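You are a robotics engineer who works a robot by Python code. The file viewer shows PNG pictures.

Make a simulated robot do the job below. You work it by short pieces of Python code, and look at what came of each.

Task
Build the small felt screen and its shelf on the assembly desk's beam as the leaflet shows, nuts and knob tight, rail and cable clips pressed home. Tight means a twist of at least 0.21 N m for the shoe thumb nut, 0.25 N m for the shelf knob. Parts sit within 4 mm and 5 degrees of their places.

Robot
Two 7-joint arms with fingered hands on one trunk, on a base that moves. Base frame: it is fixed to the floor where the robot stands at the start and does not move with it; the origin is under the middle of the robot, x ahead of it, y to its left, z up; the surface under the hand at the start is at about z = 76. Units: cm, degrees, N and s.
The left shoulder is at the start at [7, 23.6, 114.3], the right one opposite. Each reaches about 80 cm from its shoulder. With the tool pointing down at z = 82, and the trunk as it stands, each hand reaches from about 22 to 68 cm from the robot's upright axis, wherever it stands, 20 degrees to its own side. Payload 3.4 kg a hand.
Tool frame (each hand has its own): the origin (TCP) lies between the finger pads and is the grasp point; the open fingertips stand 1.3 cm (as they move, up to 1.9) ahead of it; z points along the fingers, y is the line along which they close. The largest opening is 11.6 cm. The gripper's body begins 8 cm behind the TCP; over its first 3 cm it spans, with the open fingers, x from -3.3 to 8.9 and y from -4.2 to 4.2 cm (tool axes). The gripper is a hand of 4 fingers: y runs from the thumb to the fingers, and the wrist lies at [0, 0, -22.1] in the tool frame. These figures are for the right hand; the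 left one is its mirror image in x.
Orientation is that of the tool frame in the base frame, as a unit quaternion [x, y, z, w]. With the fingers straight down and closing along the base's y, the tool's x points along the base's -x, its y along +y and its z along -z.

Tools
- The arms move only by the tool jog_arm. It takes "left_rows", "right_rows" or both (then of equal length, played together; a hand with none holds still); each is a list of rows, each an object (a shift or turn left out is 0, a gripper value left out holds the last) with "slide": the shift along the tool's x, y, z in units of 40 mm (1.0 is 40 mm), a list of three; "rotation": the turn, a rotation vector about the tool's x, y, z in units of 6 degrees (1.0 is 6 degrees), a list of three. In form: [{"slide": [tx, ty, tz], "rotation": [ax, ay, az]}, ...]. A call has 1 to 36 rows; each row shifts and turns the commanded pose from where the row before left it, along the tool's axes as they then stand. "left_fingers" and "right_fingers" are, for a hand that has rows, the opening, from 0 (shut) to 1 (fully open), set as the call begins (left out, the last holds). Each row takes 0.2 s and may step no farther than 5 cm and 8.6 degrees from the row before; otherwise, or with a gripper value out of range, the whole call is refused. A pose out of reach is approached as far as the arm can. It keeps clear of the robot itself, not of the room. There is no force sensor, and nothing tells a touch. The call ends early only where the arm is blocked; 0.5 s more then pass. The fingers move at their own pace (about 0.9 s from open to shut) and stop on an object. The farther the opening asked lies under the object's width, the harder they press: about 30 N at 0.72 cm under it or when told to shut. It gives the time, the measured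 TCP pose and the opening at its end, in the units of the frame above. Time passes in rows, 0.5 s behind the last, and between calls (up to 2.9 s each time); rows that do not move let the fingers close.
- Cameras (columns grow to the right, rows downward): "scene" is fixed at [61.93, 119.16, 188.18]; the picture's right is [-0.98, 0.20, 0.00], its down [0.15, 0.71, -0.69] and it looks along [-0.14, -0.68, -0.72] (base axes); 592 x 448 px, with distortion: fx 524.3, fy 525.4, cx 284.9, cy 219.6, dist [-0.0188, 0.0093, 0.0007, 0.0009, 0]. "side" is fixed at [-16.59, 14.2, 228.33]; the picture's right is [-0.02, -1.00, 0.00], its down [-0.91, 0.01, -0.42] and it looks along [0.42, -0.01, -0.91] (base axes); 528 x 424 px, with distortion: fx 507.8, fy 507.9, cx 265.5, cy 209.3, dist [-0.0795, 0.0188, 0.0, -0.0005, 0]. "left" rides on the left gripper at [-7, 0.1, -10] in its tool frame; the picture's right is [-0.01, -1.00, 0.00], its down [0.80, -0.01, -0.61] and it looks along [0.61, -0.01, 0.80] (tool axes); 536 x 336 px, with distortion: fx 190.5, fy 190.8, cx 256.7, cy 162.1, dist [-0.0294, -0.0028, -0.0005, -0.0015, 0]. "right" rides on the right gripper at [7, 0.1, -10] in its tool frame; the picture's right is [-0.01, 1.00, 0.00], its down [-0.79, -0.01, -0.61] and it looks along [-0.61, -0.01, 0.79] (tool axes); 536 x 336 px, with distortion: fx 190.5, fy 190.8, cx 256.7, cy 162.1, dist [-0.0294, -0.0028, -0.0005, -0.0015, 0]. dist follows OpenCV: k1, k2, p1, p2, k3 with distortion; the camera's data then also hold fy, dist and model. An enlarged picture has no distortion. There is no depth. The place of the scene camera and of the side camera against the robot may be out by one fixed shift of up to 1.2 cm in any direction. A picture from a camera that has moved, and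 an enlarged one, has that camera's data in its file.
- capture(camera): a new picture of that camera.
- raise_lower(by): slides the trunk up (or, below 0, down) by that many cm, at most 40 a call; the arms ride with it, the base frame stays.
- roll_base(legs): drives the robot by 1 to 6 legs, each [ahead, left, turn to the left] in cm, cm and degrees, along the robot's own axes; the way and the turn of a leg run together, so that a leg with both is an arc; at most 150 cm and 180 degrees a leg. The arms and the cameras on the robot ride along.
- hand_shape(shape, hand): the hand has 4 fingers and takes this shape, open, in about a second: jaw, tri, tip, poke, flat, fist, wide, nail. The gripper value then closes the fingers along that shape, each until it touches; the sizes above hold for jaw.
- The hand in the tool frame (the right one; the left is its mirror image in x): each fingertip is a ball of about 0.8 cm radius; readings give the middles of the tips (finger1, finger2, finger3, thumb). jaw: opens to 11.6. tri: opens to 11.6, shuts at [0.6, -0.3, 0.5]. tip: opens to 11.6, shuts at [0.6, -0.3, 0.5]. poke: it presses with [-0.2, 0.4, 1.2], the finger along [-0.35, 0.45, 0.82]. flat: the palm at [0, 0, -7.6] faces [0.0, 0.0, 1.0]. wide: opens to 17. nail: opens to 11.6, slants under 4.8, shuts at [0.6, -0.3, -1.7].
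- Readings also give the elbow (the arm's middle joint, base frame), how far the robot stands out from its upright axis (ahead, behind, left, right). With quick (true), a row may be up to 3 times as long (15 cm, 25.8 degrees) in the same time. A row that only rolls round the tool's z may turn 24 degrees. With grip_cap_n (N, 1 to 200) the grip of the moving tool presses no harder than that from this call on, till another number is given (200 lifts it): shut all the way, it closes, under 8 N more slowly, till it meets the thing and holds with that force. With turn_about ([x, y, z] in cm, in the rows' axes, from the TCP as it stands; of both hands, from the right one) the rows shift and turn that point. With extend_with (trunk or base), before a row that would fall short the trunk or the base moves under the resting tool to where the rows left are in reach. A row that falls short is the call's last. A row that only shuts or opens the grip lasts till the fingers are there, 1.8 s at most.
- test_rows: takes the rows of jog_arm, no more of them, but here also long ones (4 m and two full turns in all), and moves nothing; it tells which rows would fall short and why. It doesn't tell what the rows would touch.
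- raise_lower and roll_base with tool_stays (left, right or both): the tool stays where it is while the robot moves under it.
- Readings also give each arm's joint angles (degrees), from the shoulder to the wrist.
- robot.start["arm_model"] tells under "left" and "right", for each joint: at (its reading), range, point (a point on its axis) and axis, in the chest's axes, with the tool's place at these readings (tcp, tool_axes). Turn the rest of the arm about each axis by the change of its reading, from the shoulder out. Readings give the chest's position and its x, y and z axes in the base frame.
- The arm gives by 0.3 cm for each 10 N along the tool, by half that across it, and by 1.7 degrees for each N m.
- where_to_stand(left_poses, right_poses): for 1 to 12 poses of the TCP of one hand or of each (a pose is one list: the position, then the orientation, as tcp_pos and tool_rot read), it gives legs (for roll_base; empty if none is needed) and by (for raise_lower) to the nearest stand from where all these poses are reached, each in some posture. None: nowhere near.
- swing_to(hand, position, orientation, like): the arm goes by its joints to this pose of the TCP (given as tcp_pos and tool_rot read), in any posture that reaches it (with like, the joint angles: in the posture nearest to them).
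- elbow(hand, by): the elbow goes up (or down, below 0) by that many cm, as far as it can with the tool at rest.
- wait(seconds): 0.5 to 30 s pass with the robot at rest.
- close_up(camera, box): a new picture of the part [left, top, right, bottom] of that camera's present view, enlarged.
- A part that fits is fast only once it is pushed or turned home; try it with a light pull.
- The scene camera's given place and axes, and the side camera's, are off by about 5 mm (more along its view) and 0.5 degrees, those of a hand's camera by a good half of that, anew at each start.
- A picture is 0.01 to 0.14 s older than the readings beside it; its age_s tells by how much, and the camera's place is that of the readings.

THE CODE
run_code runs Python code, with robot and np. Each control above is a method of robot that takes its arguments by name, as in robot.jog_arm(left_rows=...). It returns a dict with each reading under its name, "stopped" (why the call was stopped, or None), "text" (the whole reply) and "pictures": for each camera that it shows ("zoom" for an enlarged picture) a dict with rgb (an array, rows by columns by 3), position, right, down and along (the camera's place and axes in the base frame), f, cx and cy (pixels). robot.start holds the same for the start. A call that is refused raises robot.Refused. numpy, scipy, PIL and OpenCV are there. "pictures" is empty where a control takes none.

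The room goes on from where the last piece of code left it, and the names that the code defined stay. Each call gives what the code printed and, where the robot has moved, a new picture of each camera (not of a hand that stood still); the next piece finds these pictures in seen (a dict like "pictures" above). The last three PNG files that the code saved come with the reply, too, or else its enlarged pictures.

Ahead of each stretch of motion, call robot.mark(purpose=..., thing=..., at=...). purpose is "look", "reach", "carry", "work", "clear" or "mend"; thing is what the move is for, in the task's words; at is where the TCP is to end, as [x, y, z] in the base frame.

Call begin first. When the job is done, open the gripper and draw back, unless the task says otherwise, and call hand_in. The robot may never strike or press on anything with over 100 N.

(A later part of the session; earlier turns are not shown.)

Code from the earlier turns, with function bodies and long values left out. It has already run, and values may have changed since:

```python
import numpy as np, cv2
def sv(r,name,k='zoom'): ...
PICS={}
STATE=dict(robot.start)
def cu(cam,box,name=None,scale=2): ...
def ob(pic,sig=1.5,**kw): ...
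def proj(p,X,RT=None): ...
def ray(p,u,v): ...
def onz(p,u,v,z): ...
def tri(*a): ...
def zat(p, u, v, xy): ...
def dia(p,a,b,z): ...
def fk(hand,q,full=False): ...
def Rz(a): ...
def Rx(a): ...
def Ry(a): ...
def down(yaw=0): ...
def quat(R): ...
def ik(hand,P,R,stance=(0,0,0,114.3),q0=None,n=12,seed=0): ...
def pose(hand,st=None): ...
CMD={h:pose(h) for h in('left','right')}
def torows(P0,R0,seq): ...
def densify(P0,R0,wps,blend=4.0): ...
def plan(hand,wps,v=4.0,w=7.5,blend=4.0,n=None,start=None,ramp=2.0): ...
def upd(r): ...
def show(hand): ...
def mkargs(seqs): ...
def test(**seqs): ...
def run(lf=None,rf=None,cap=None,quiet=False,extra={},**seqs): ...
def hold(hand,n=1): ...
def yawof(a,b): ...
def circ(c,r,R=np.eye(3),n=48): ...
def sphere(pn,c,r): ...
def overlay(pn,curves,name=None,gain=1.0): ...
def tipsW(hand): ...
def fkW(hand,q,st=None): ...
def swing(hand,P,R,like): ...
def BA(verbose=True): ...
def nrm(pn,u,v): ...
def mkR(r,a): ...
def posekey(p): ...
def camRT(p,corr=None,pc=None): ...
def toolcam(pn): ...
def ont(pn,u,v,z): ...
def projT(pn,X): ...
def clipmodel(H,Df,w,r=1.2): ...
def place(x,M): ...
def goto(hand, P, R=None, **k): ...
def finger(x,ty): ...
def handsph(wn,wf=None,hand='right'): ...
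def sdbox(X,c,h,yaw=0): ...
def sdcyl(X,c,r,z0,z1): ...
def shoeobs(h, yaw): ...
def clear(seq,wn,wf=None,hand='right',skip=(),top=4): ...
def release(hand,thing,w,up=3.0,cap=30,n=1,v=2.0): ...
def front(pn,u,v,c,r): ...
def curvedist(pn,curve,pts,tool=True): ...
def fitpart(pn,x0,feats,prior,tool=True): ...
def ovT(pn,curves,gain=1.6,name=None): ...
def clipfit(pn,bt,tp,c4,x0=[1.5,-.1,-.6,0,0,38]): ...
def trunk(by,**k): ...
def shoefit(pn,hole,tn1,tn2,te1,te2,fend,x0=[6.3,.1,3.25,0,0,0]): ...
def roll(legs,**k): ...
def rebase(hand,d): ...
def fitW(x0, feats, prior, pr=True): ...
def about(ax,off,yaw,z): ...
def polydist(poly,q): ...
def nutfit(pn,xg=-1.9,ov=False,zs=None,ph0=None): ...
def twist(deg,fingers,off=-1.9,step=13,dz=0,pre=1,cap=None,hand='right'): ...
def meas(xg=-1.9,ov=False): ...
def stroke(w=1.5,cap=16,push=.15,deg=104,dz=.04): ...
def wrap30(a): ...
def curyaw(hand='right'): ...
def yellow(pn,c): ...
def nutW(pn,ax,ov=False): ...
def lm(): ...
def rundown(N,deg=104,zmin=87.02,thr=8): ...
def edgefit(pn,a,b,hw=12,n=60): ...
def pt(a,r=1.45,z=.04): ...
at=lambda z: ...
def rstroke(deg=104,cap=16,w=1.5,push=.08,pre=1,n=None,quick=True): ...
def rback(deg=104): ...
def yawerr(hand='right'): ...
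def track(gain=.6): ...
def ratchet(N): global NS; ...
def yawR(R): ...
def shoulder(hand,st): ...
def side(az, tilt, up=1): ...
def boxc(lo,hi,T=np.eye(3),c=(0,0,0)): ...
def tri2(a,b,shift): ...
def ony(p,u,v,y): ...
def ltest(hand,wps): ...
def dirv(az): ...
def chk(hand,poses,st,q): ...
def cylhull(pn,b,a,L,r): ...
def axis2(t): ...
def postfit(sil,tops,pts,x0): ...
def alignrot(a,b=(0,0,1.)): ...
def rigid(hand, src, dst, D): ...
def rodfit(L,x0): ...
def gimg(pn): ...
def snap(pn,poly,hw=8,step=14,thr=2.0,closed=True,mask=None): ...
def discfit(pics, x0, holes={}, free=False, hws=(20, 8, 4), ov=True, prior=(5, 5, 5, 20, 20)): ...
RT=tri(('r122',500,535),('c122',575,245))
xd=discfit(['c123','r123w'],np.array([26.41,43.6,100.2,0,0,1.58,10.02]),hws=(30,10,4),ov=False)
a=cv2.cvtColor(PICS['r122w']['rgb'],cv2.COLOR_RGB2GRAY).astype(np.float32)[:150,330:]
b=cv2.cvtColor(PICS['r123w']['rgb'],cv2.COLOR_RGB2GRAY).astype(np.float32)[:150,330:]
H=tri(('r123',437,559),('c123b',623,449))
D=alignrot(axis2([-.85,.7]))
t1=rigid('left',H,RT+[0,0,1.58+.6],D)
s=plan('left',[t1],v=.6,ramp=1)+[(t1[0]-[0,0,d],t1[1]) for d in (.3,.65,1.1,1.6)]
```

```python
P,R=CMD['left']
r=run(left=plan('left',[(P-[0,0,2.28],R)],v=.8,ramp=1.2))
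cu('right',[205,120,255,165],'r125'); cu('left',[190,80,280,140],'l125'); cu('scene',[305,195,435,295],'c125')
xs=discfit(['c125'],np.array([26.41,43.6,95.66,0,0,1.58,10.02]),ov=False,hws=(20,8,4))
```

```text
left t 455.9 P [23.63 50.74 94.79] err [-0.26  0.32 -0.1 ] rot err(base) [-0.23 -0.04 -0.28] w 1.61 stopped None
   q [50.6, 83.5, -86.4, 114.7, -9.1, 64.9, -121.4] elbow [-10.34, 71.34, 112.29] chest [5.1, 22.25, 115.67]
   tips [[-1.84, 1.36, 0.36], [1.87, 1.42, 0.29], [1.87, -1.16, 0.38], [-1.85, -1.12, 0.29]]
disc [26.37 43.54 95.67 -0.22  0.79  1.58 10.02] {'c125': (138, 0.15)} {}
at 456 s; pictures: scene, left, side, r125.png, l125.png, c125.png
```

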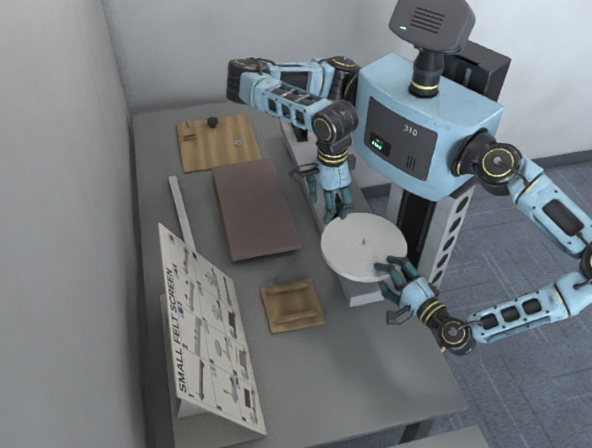

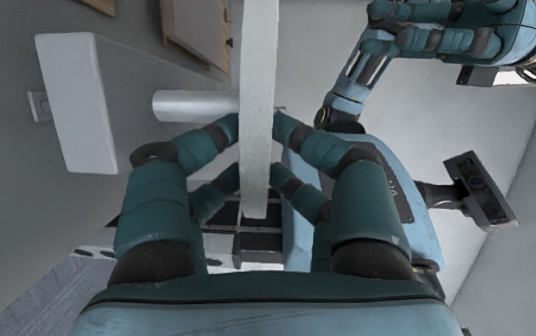

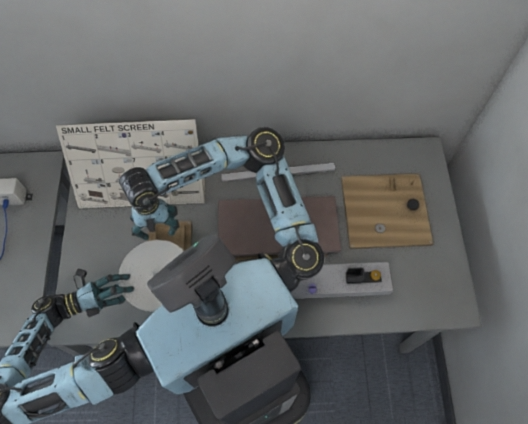

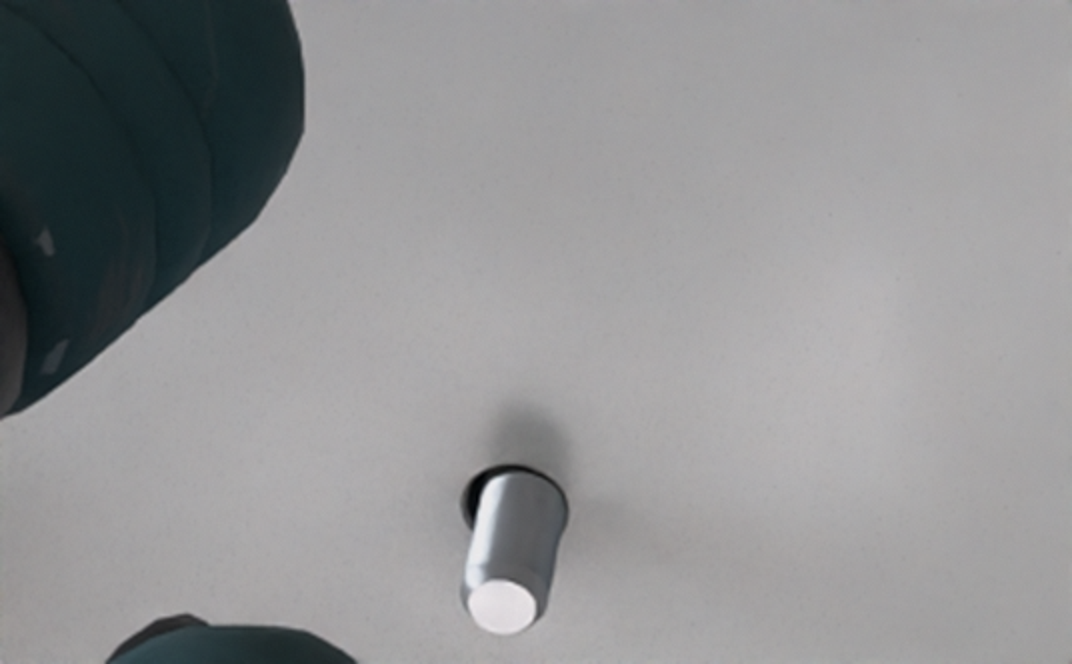

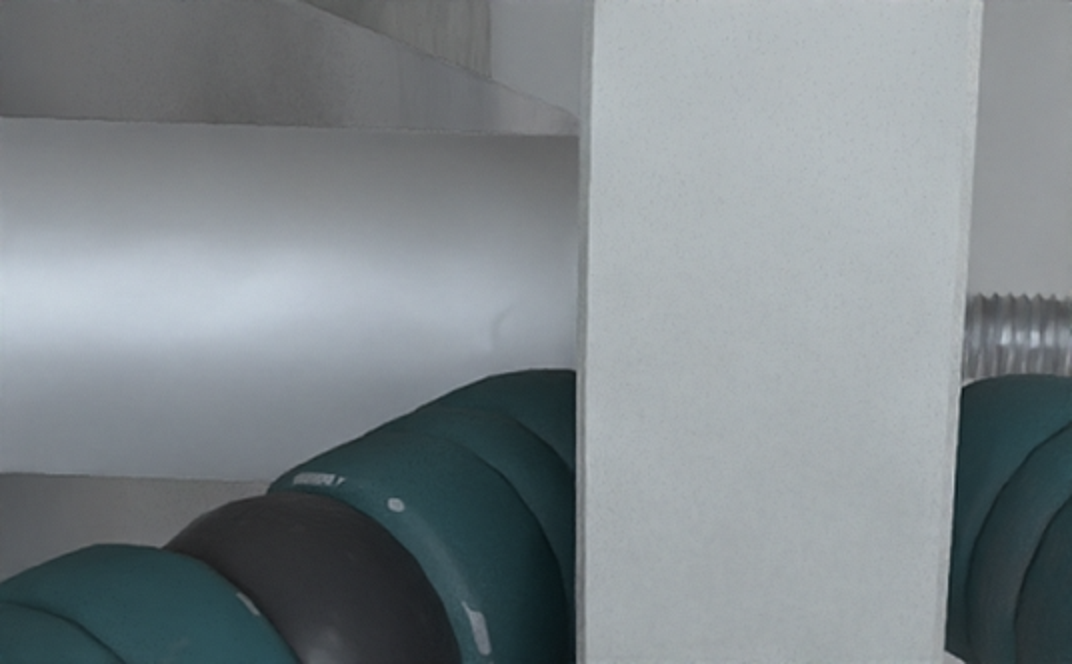

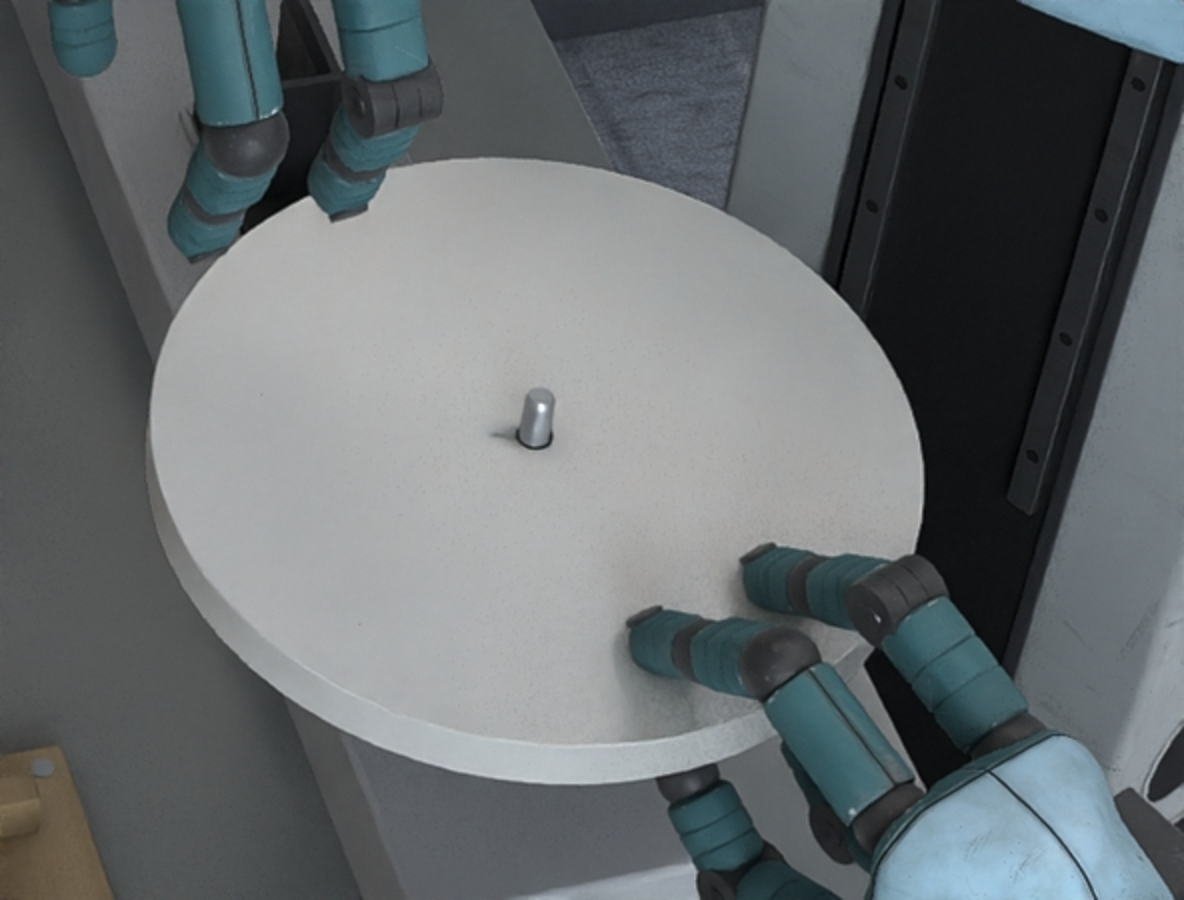

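```python
P,R=CMD['left']; zd=R[:,2]*[1,1,0]; zd/=np.linalg.norm(zd)
s=hold('left',2)+plan('left',[(P-zd*4.6,R),(P-zd*6+[0,0,3.3],R)],v=2,blend=1,ramp=1.5)
robot.mark(purpose='clear',thing='shelf',at=s[-1][0].round(1).tolist())
r=run(left=s,lf=4.2/11.6)
cu('scene',[305,195,435,295],'c126')
xs=discfit(['c126'],np.array([26.41,43.6,95.66,0,0,1.58,10.02]),ov=False,hws=(20,8,4))
robot.mark(purpose='reach',thing='washer',at=[47,-23.9,78])
r=upd(robot.hand_shape(shape='nail',hand='right')); show('right')
```

```text
left t 458.8 P [21.69 56.25 98.15] err [-0.06  0.23 -0.04] rot err(base) [-0.23 -0.04 -0.28] w 4.26 stopped None
   q [52.3, 89.8, -82.6, 110.2, -7.5, 76.2, -117.9] elbow [-12.59, 71.27, 114.54] chest [5.07, 22.28, 115.67]
   tips [[-1.84, 2.92, 0.48], [1.95, 2.9, 0.44], [1.87, -2.85, 0.43], [-1.84, -2.87, 0.42]]
disc [26.37 43.51 95.56  0.12 -0.19  1.58 10.02] {'c126': (145, 0.15)} {}
right t 459.7 P [ 35.04  41.16 107.42] err [ 0.04  0.16 -0.08] rot err(base) [-0.01  0.11  0.33] w 11.52 stopped None
   q [105.8, 16.2, -80.2, 103.6, -71.7, 99.6, 20.0] elbow [47.89, 13.67, 123.71] chest [5.07, 22.28, 115.67]
   tips [[1.87, 6.49, 0.53], [-1.93, 6.6, 0.56], [-1.89, -6.51, 0.54], [1.82, -6.68, 0.56]]
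at 460 s; pictures: scene, right, left, side, c126.png
```

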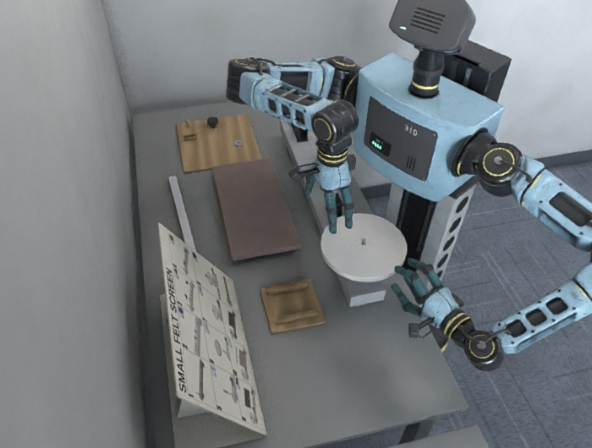

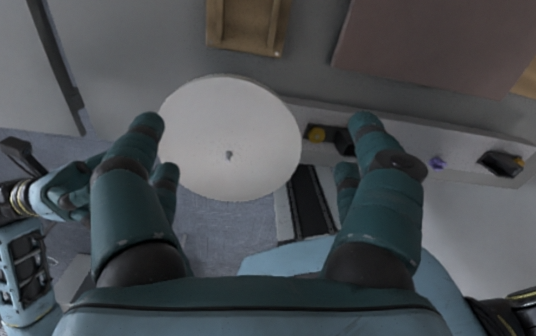

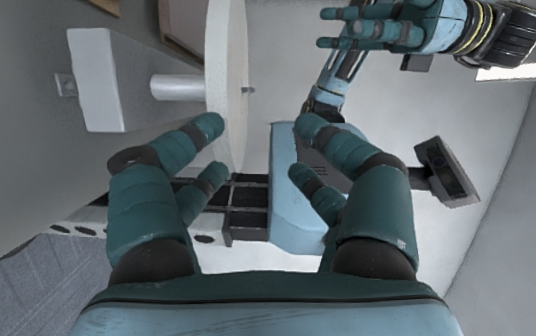

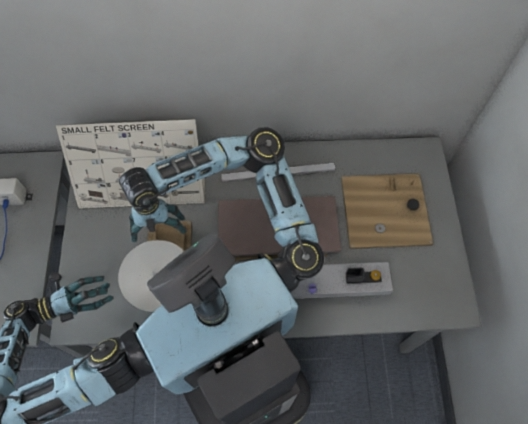

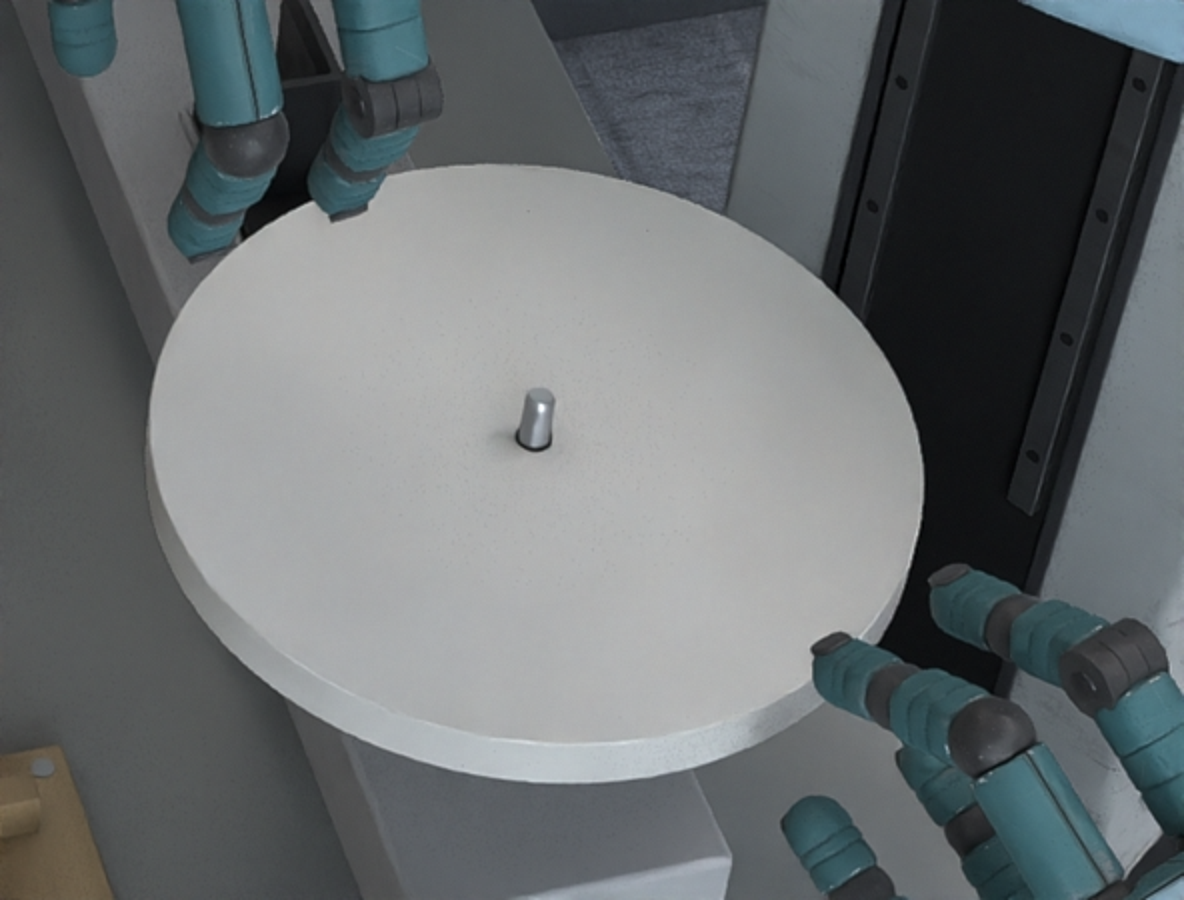

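```python
W0=np.array([46.95,-23.9,77.0])
s=plan('right',[(np.array([50,25,102.]),down(160)),(np.array([53,-5,92.]),down(105)),(W0+[0,0,5.5],down(65))],v=4.8,w=8,blend=12,ramp=2.5)
print(len(s)); r=test(right=s)
if 'every row' in r['text']:
    r=run(right=s,rf=4.2/11.6)
    cu('right',[170,60,350,240],'r127'); cu('scene',[205,105,275,170],'c127')
```

```text
20
every row is in reach
right fingertips at the last pose, as now bent (base frame): [[40.3, -22.7, 81.9], [41.9, -19.3, 81.9], [53.7, -24.8, 81.9], [52.2, -28.3, 81.9]]
right t 464.9 P [ 47.01 -23.8   82.32] err [ 0.06  0.1  -0.18] rot err(base) [0.   0.   0.09] w 4.15 stopped None
   q [90.6, 135.4, -110.2, 106.4, -96.3, 71.0, 27.0] elbow [18.24, -22.24, 114.65] chest [4.93, 21.99, 115.75]
   tips [[1.89, 2.72, -1.5], [-1.89, 2.68, -1.53], [-1.88, -2.73, -1.54], [1.91, -2.73, -1.54]]
at 465 s; pictures: scene, right, side, r127.png, c127.png
```

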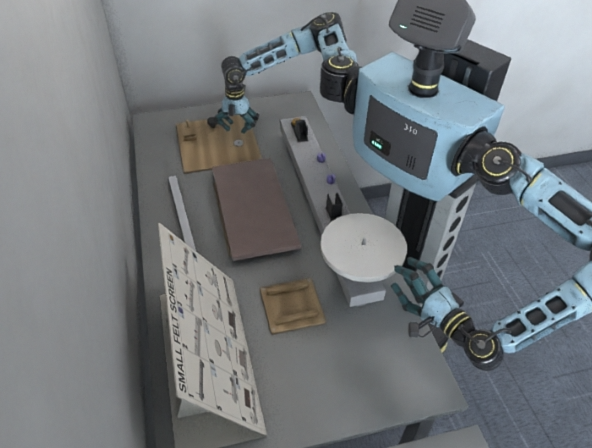

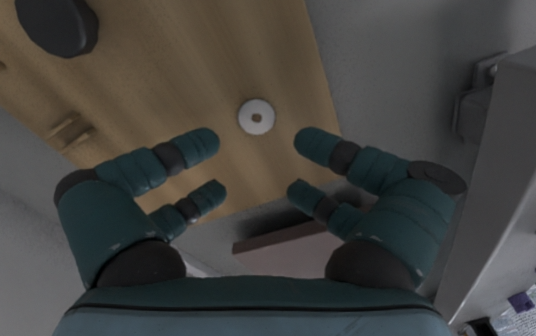

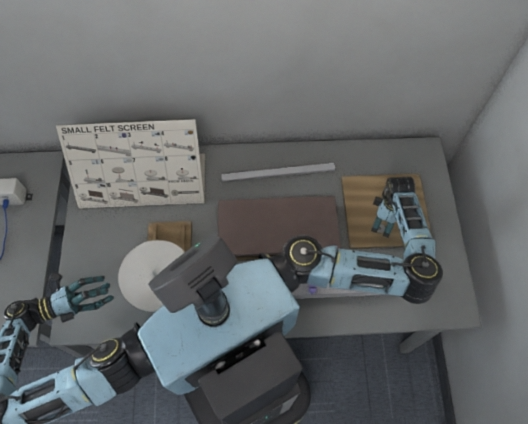

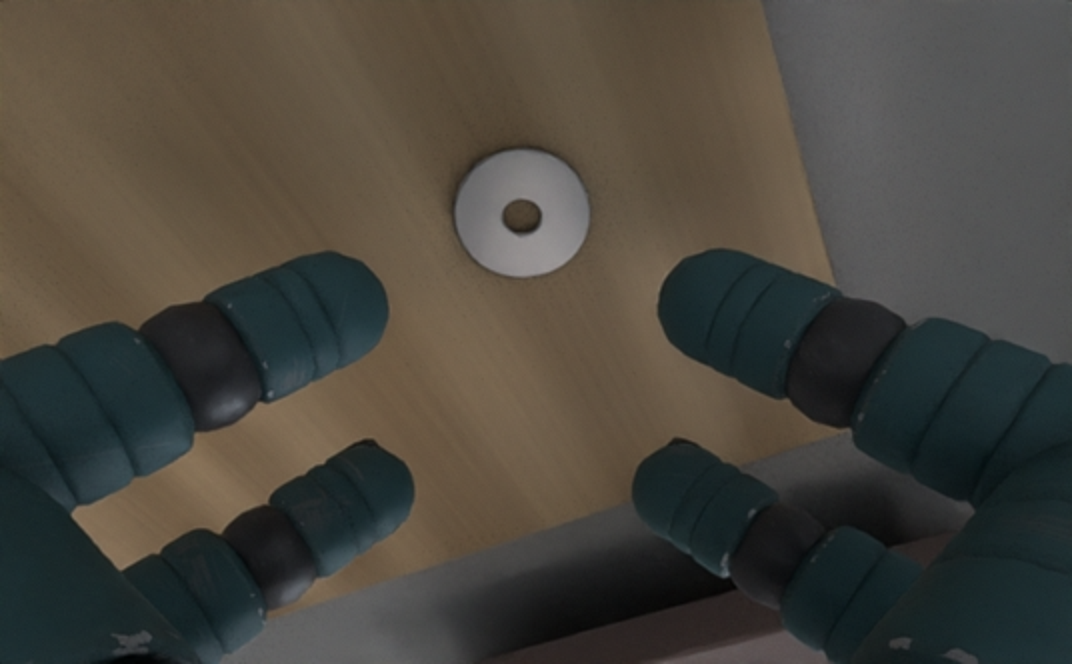

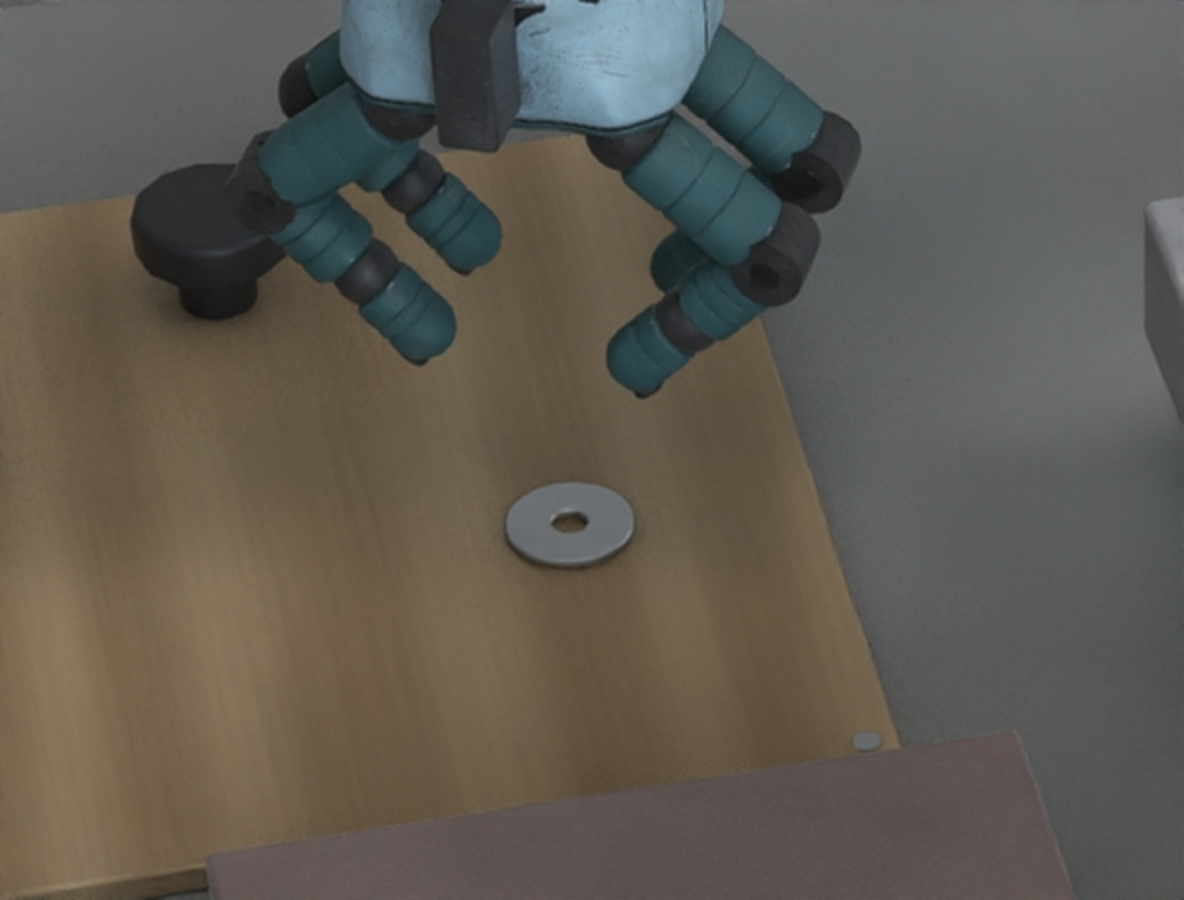

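```python
Wc=tri(('r127',521.5,214.5),('c127',569.5,521)); print(Wc,proj('r127',Wc),proj('c127',Wc))
P,R=pose('right'); t=R.T@(Wc-P); print('tool',t,'dia',np.linalg.norm(ont('r127',454.5,213,t[2])-ont('r127',590,214,t[2])))
T=np.array(STATE['right_fingertips'])@R.T+P
overlay('c127',[sphere('c127',c,.8) for c in T] if sphere.__code__.co_argcount>=3 else [c for c in T],gain=1.4)
cu('right',[190,115,260,175],'r127b')
```

```text
[ 47.   -23.98  77.08] [521.81 214.41] [569.19 520.97]
tool [ 0.17 -0.07  5.24] dia 3.149920583301366
at 465 s; pictures: ov_c127.png, r127b.png
```

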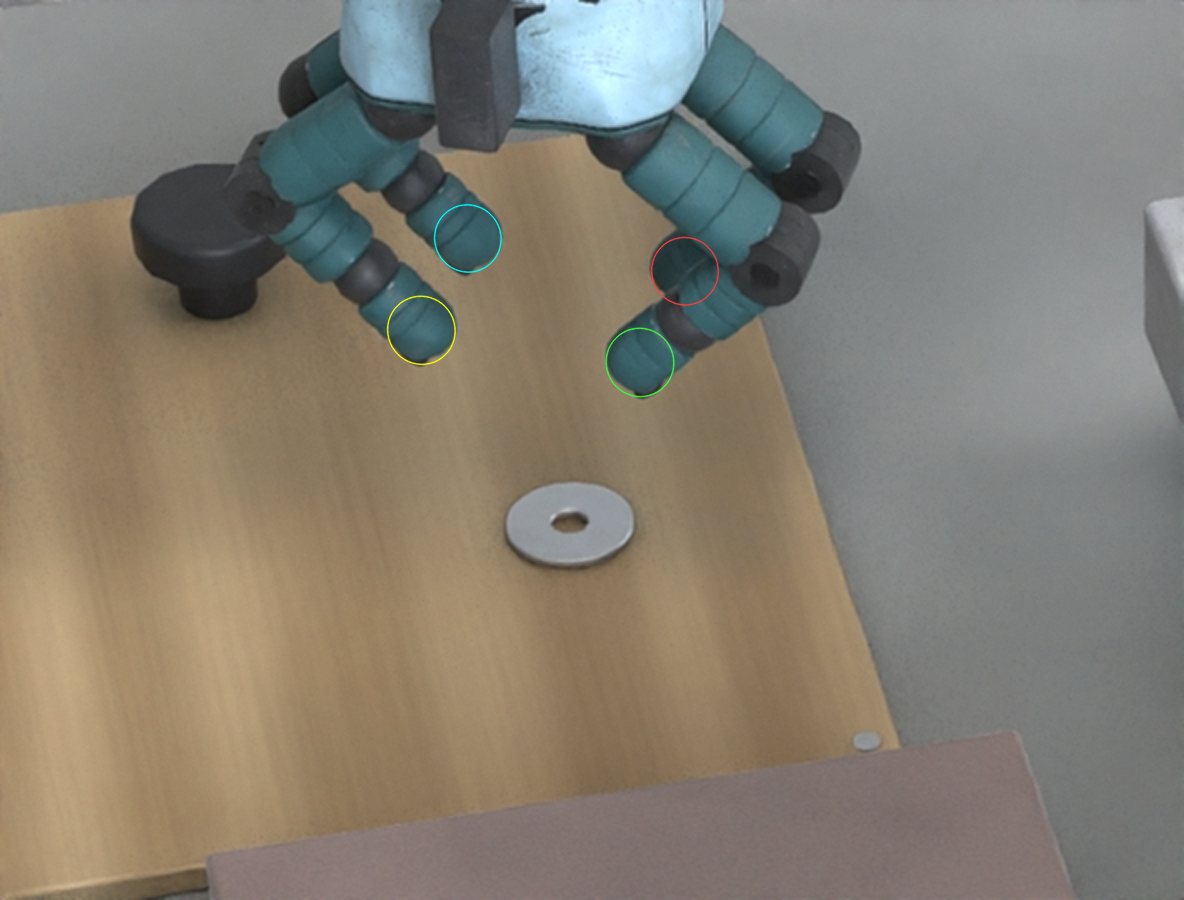

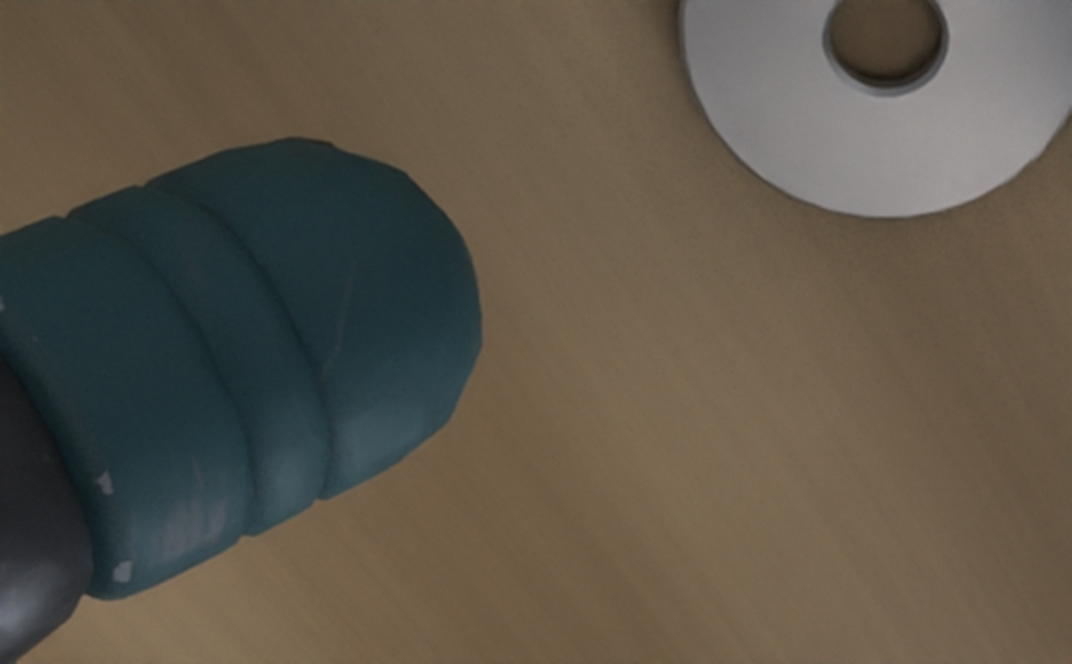

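```python
P,R=CMD['right']; Pw=P+R@[t[0]-1.9,t[1],6.16-.45]
s=plan('right',[(Pw+[0,0,2],R),(Pw,R)],v=2,ramp=1.5,blend=1)
r=run(right=s)
cu('right',[190,95,330,215],'r128'); cu('scene',[212,118,262,168],'c128')
P,R=pose('right'); Wc=tri(('r128',*proj('r128',Wc)),('c128',*proj('c128',Wc)))
overlay('r128',[circ(Wc,1.58),circ(Wc,.475)],gain=1.4)
```

```text
right t 466.4 P [ 47.8  -22.12  76.62] err [ 0.05  0.24 -0.17] rot err(base) [-0.04 -0.16  0.09] w 4.15 stopped None
   q [95.2, 129.5, -122.9, 102.1, -100.2, 62.5, 30.9] elbow [20.83, -22.25, 113.12] chest [5.01, 21.99, 116.21]
   tips [[1.89, 2.72, -1.5], [-1.89, 2.68, -1.53], [-1.88, -2.73, -1.54], [1.91, -2.73, -1.54]]
at 466 s; pictures: scene, right, side, r128.png, c128.png, ov_r128.png
```

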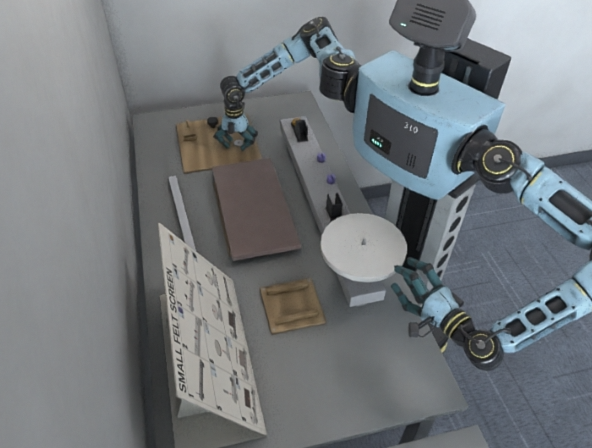

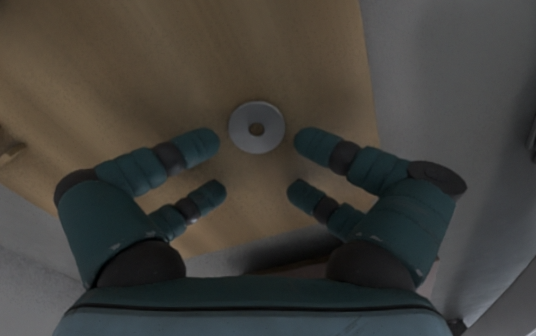

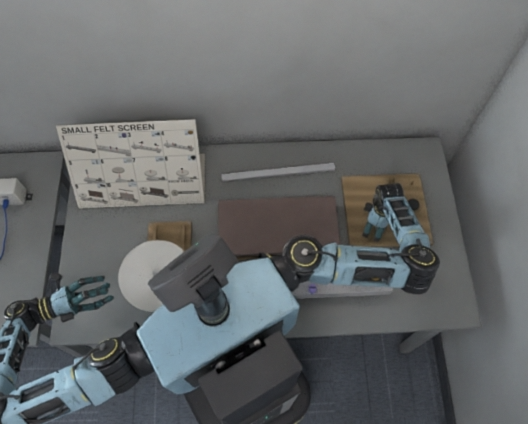

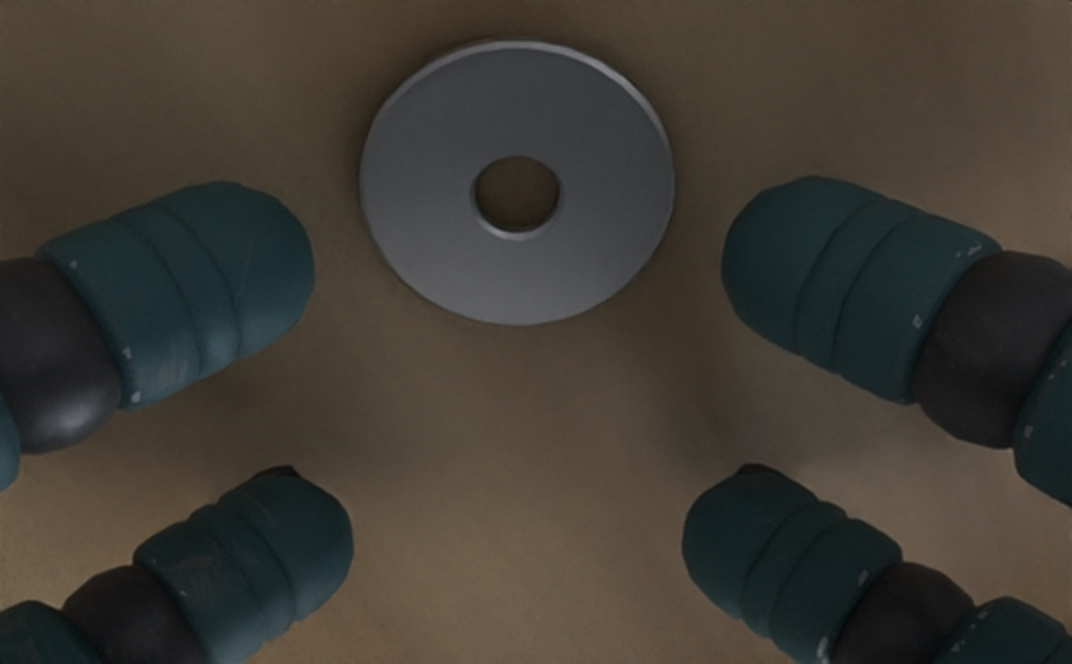

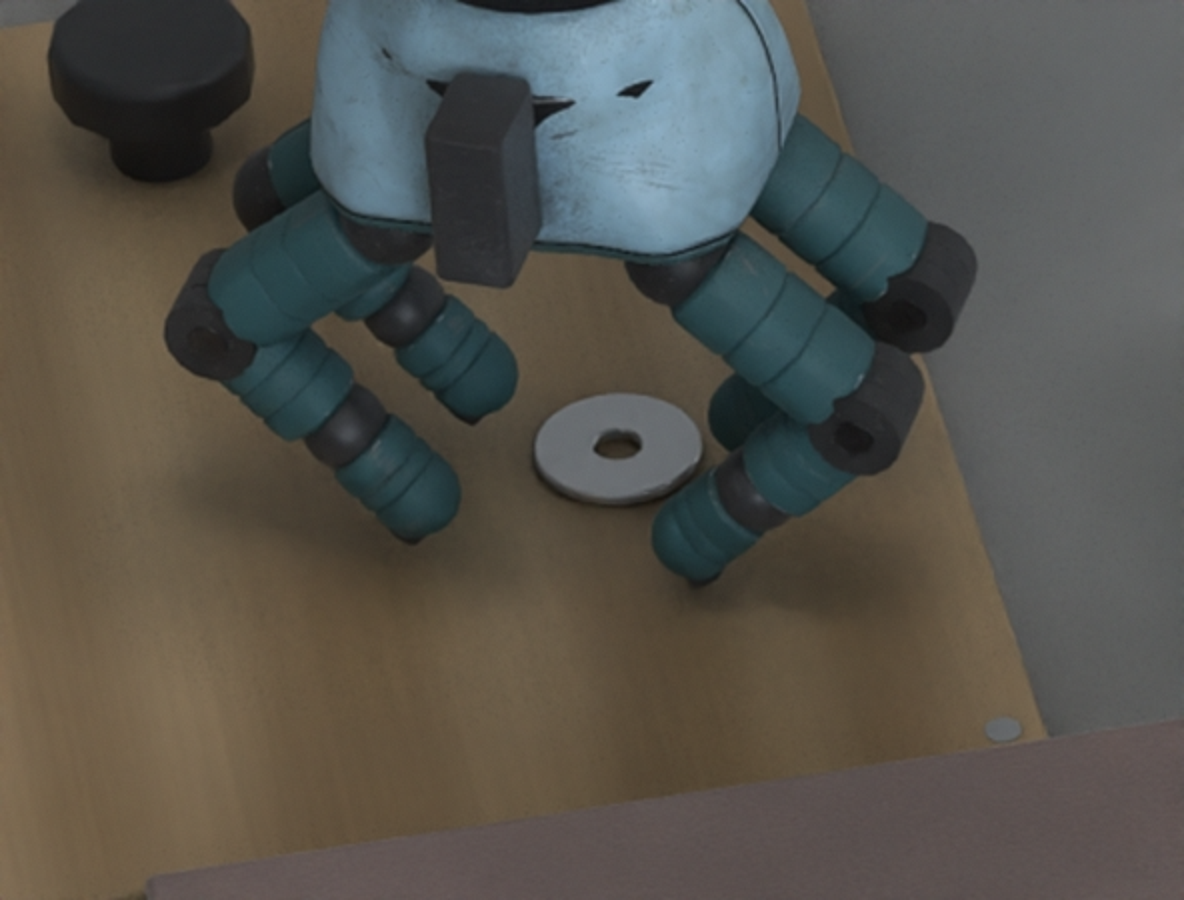

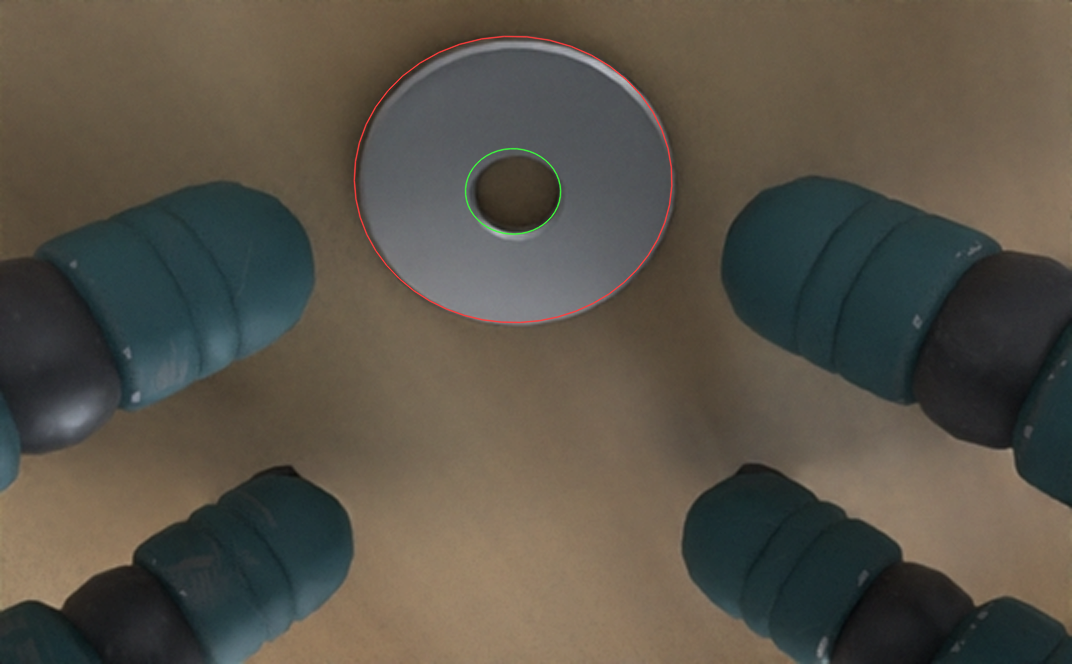

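```python
t=ont('r128',517,196,-.45); print(t)
P,R=CMD['right']; Pw=P+R@[t[0]-1.9,t[1],.72]
r=run(right=[((P+Pw)/2,R),(Pw,R)])
r=run(right=hold('right',4),rf=0,cap=5)
cu('right',[190,95,330,215],'r129'); cu('scene',[212,118,262,168],'c129')
```

```text
[ 1.97 -0.02 -0.45]
right t 467.2 P [ 47.86 -22.23  76.22] err [0.13 0.2  0.15] rot err(base) [ 0.03 -0.25  0.09] w 4.09 stopped None
   q [95.5, 128.9, -124.1, 101.2, -100.1, 61.4, 30.8] elbow [21.45, -22.32, 113.11] chest [4.92, 22.0, 116.21]
   tips [[1.86, 2.77, -1.6], [-1.94, 2.6, -1.54], [-1.88, -2.73, -1.54], [1.91, -2.73, -1.54]]
right t 468.7 P [ 47.83 -22.27  75.9 ] err [ 0.1   0.16 -0.17] rot err(base) [-0.04 -0.16  0.09] w 1.51 stopped None
   q [95.5, 128.7, -124.4, 101.2, -100.3, 61.2, 31.0] elbow [21.27, -22.48, 113.14] chest [4.96, 21.95, 116.19]
   tips [[1.95, 1.85, -1.78], [-1.83, 0.99, -1.8], [-1.88, -1.06, -1.75], [1.89, -1.67, -1.78]]
at 469 s; pictures: scene, right, side, r129.png, c129.png
```

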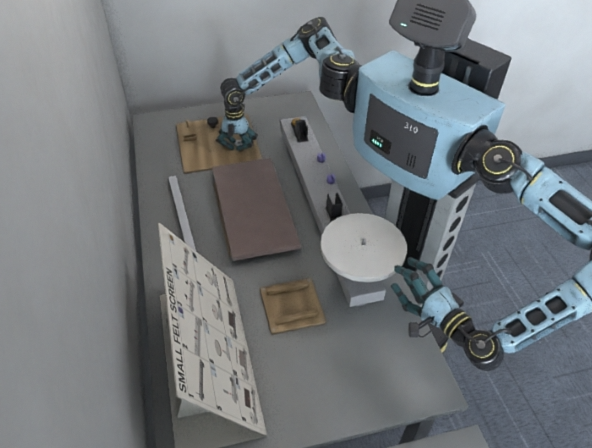

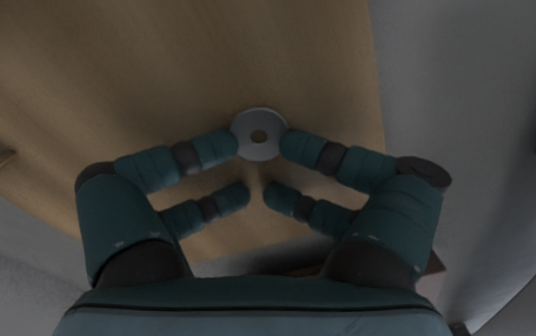

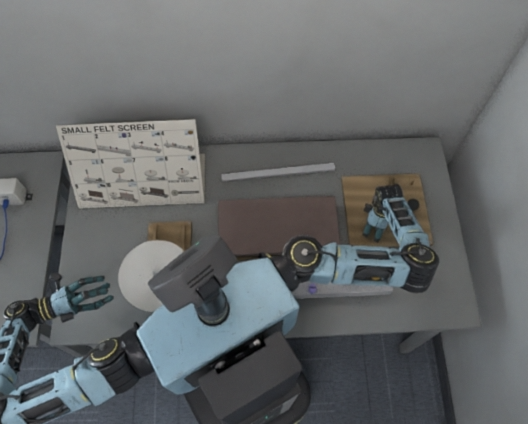

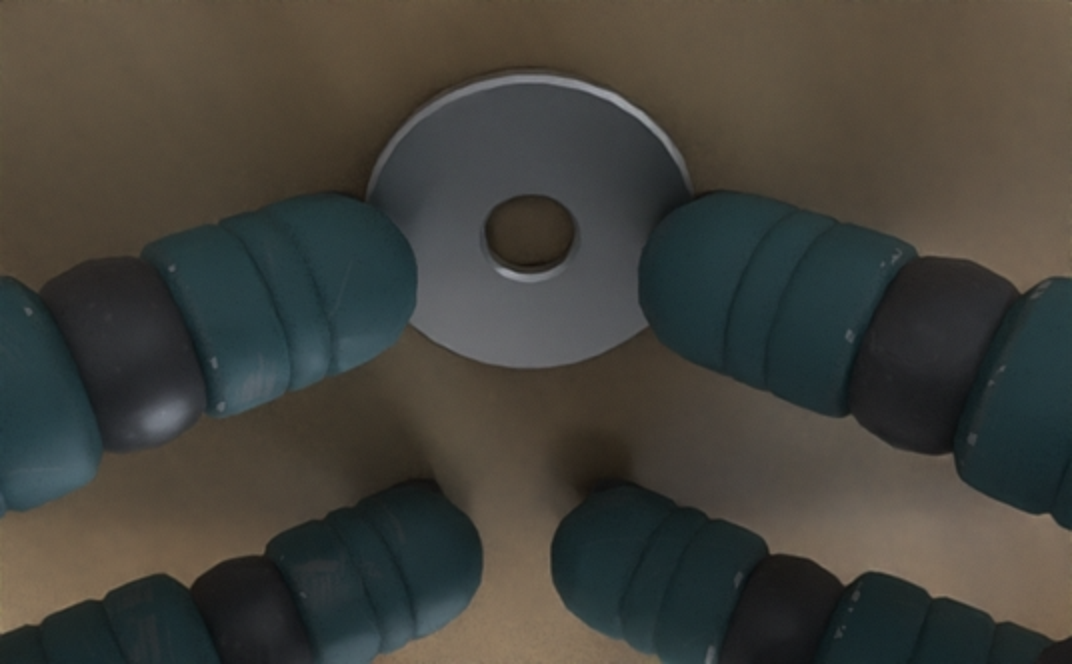

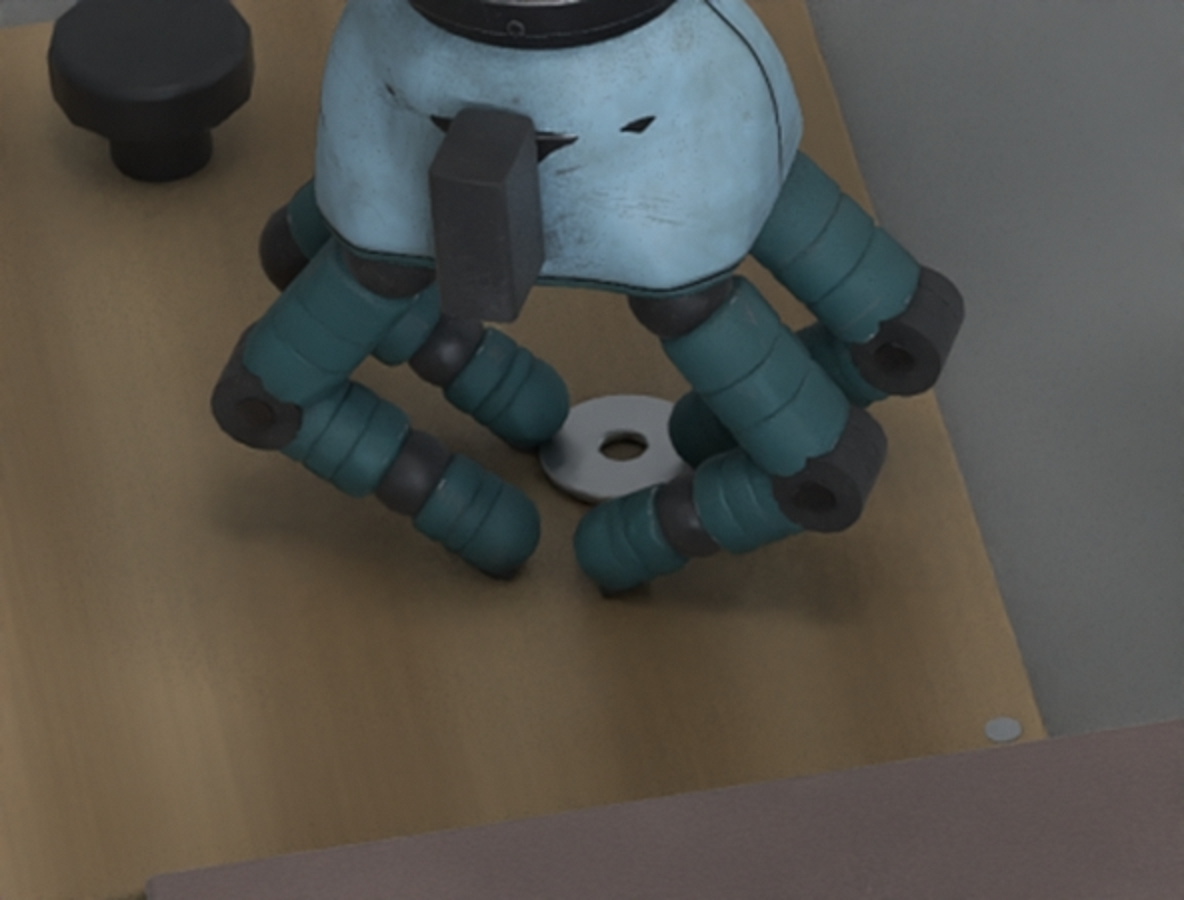

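```python
robot.mark(purpose='carry',thing='washer',at=[24.6,43.0,95.0])
P,R=CMD['right']
r=run(right=[(P+[0,0,d],R) for d in (.8,1.6,2.4,3.2,4.0)])
cu('right',[190,95,330,215],'r130'); cu('scene',[212,108,262,158],'c130')
```

```text
right t 470.4 P [ 47.9  -22.31  79.95] err [ 0.17  0.12 -0.12] rot err(base) [-0.04 -0.16  0.09] w 0.01 stopped None
   q [93.5, 132.0, -116.5, 105.3, -99.1, 67.5, 30.5] elbow [19.53, -22.37, 114.03] chest [4.94, 22.06, 116.32]
   tips [[1.9, 0.64, -1.78], [-1.88, 0.56, -1.6], [-1.85, -0.59, -1.62], [1.88, -0.55, -1.85]]
at 470 s; pictures: scene, right, side, r130.png, c130.png
```

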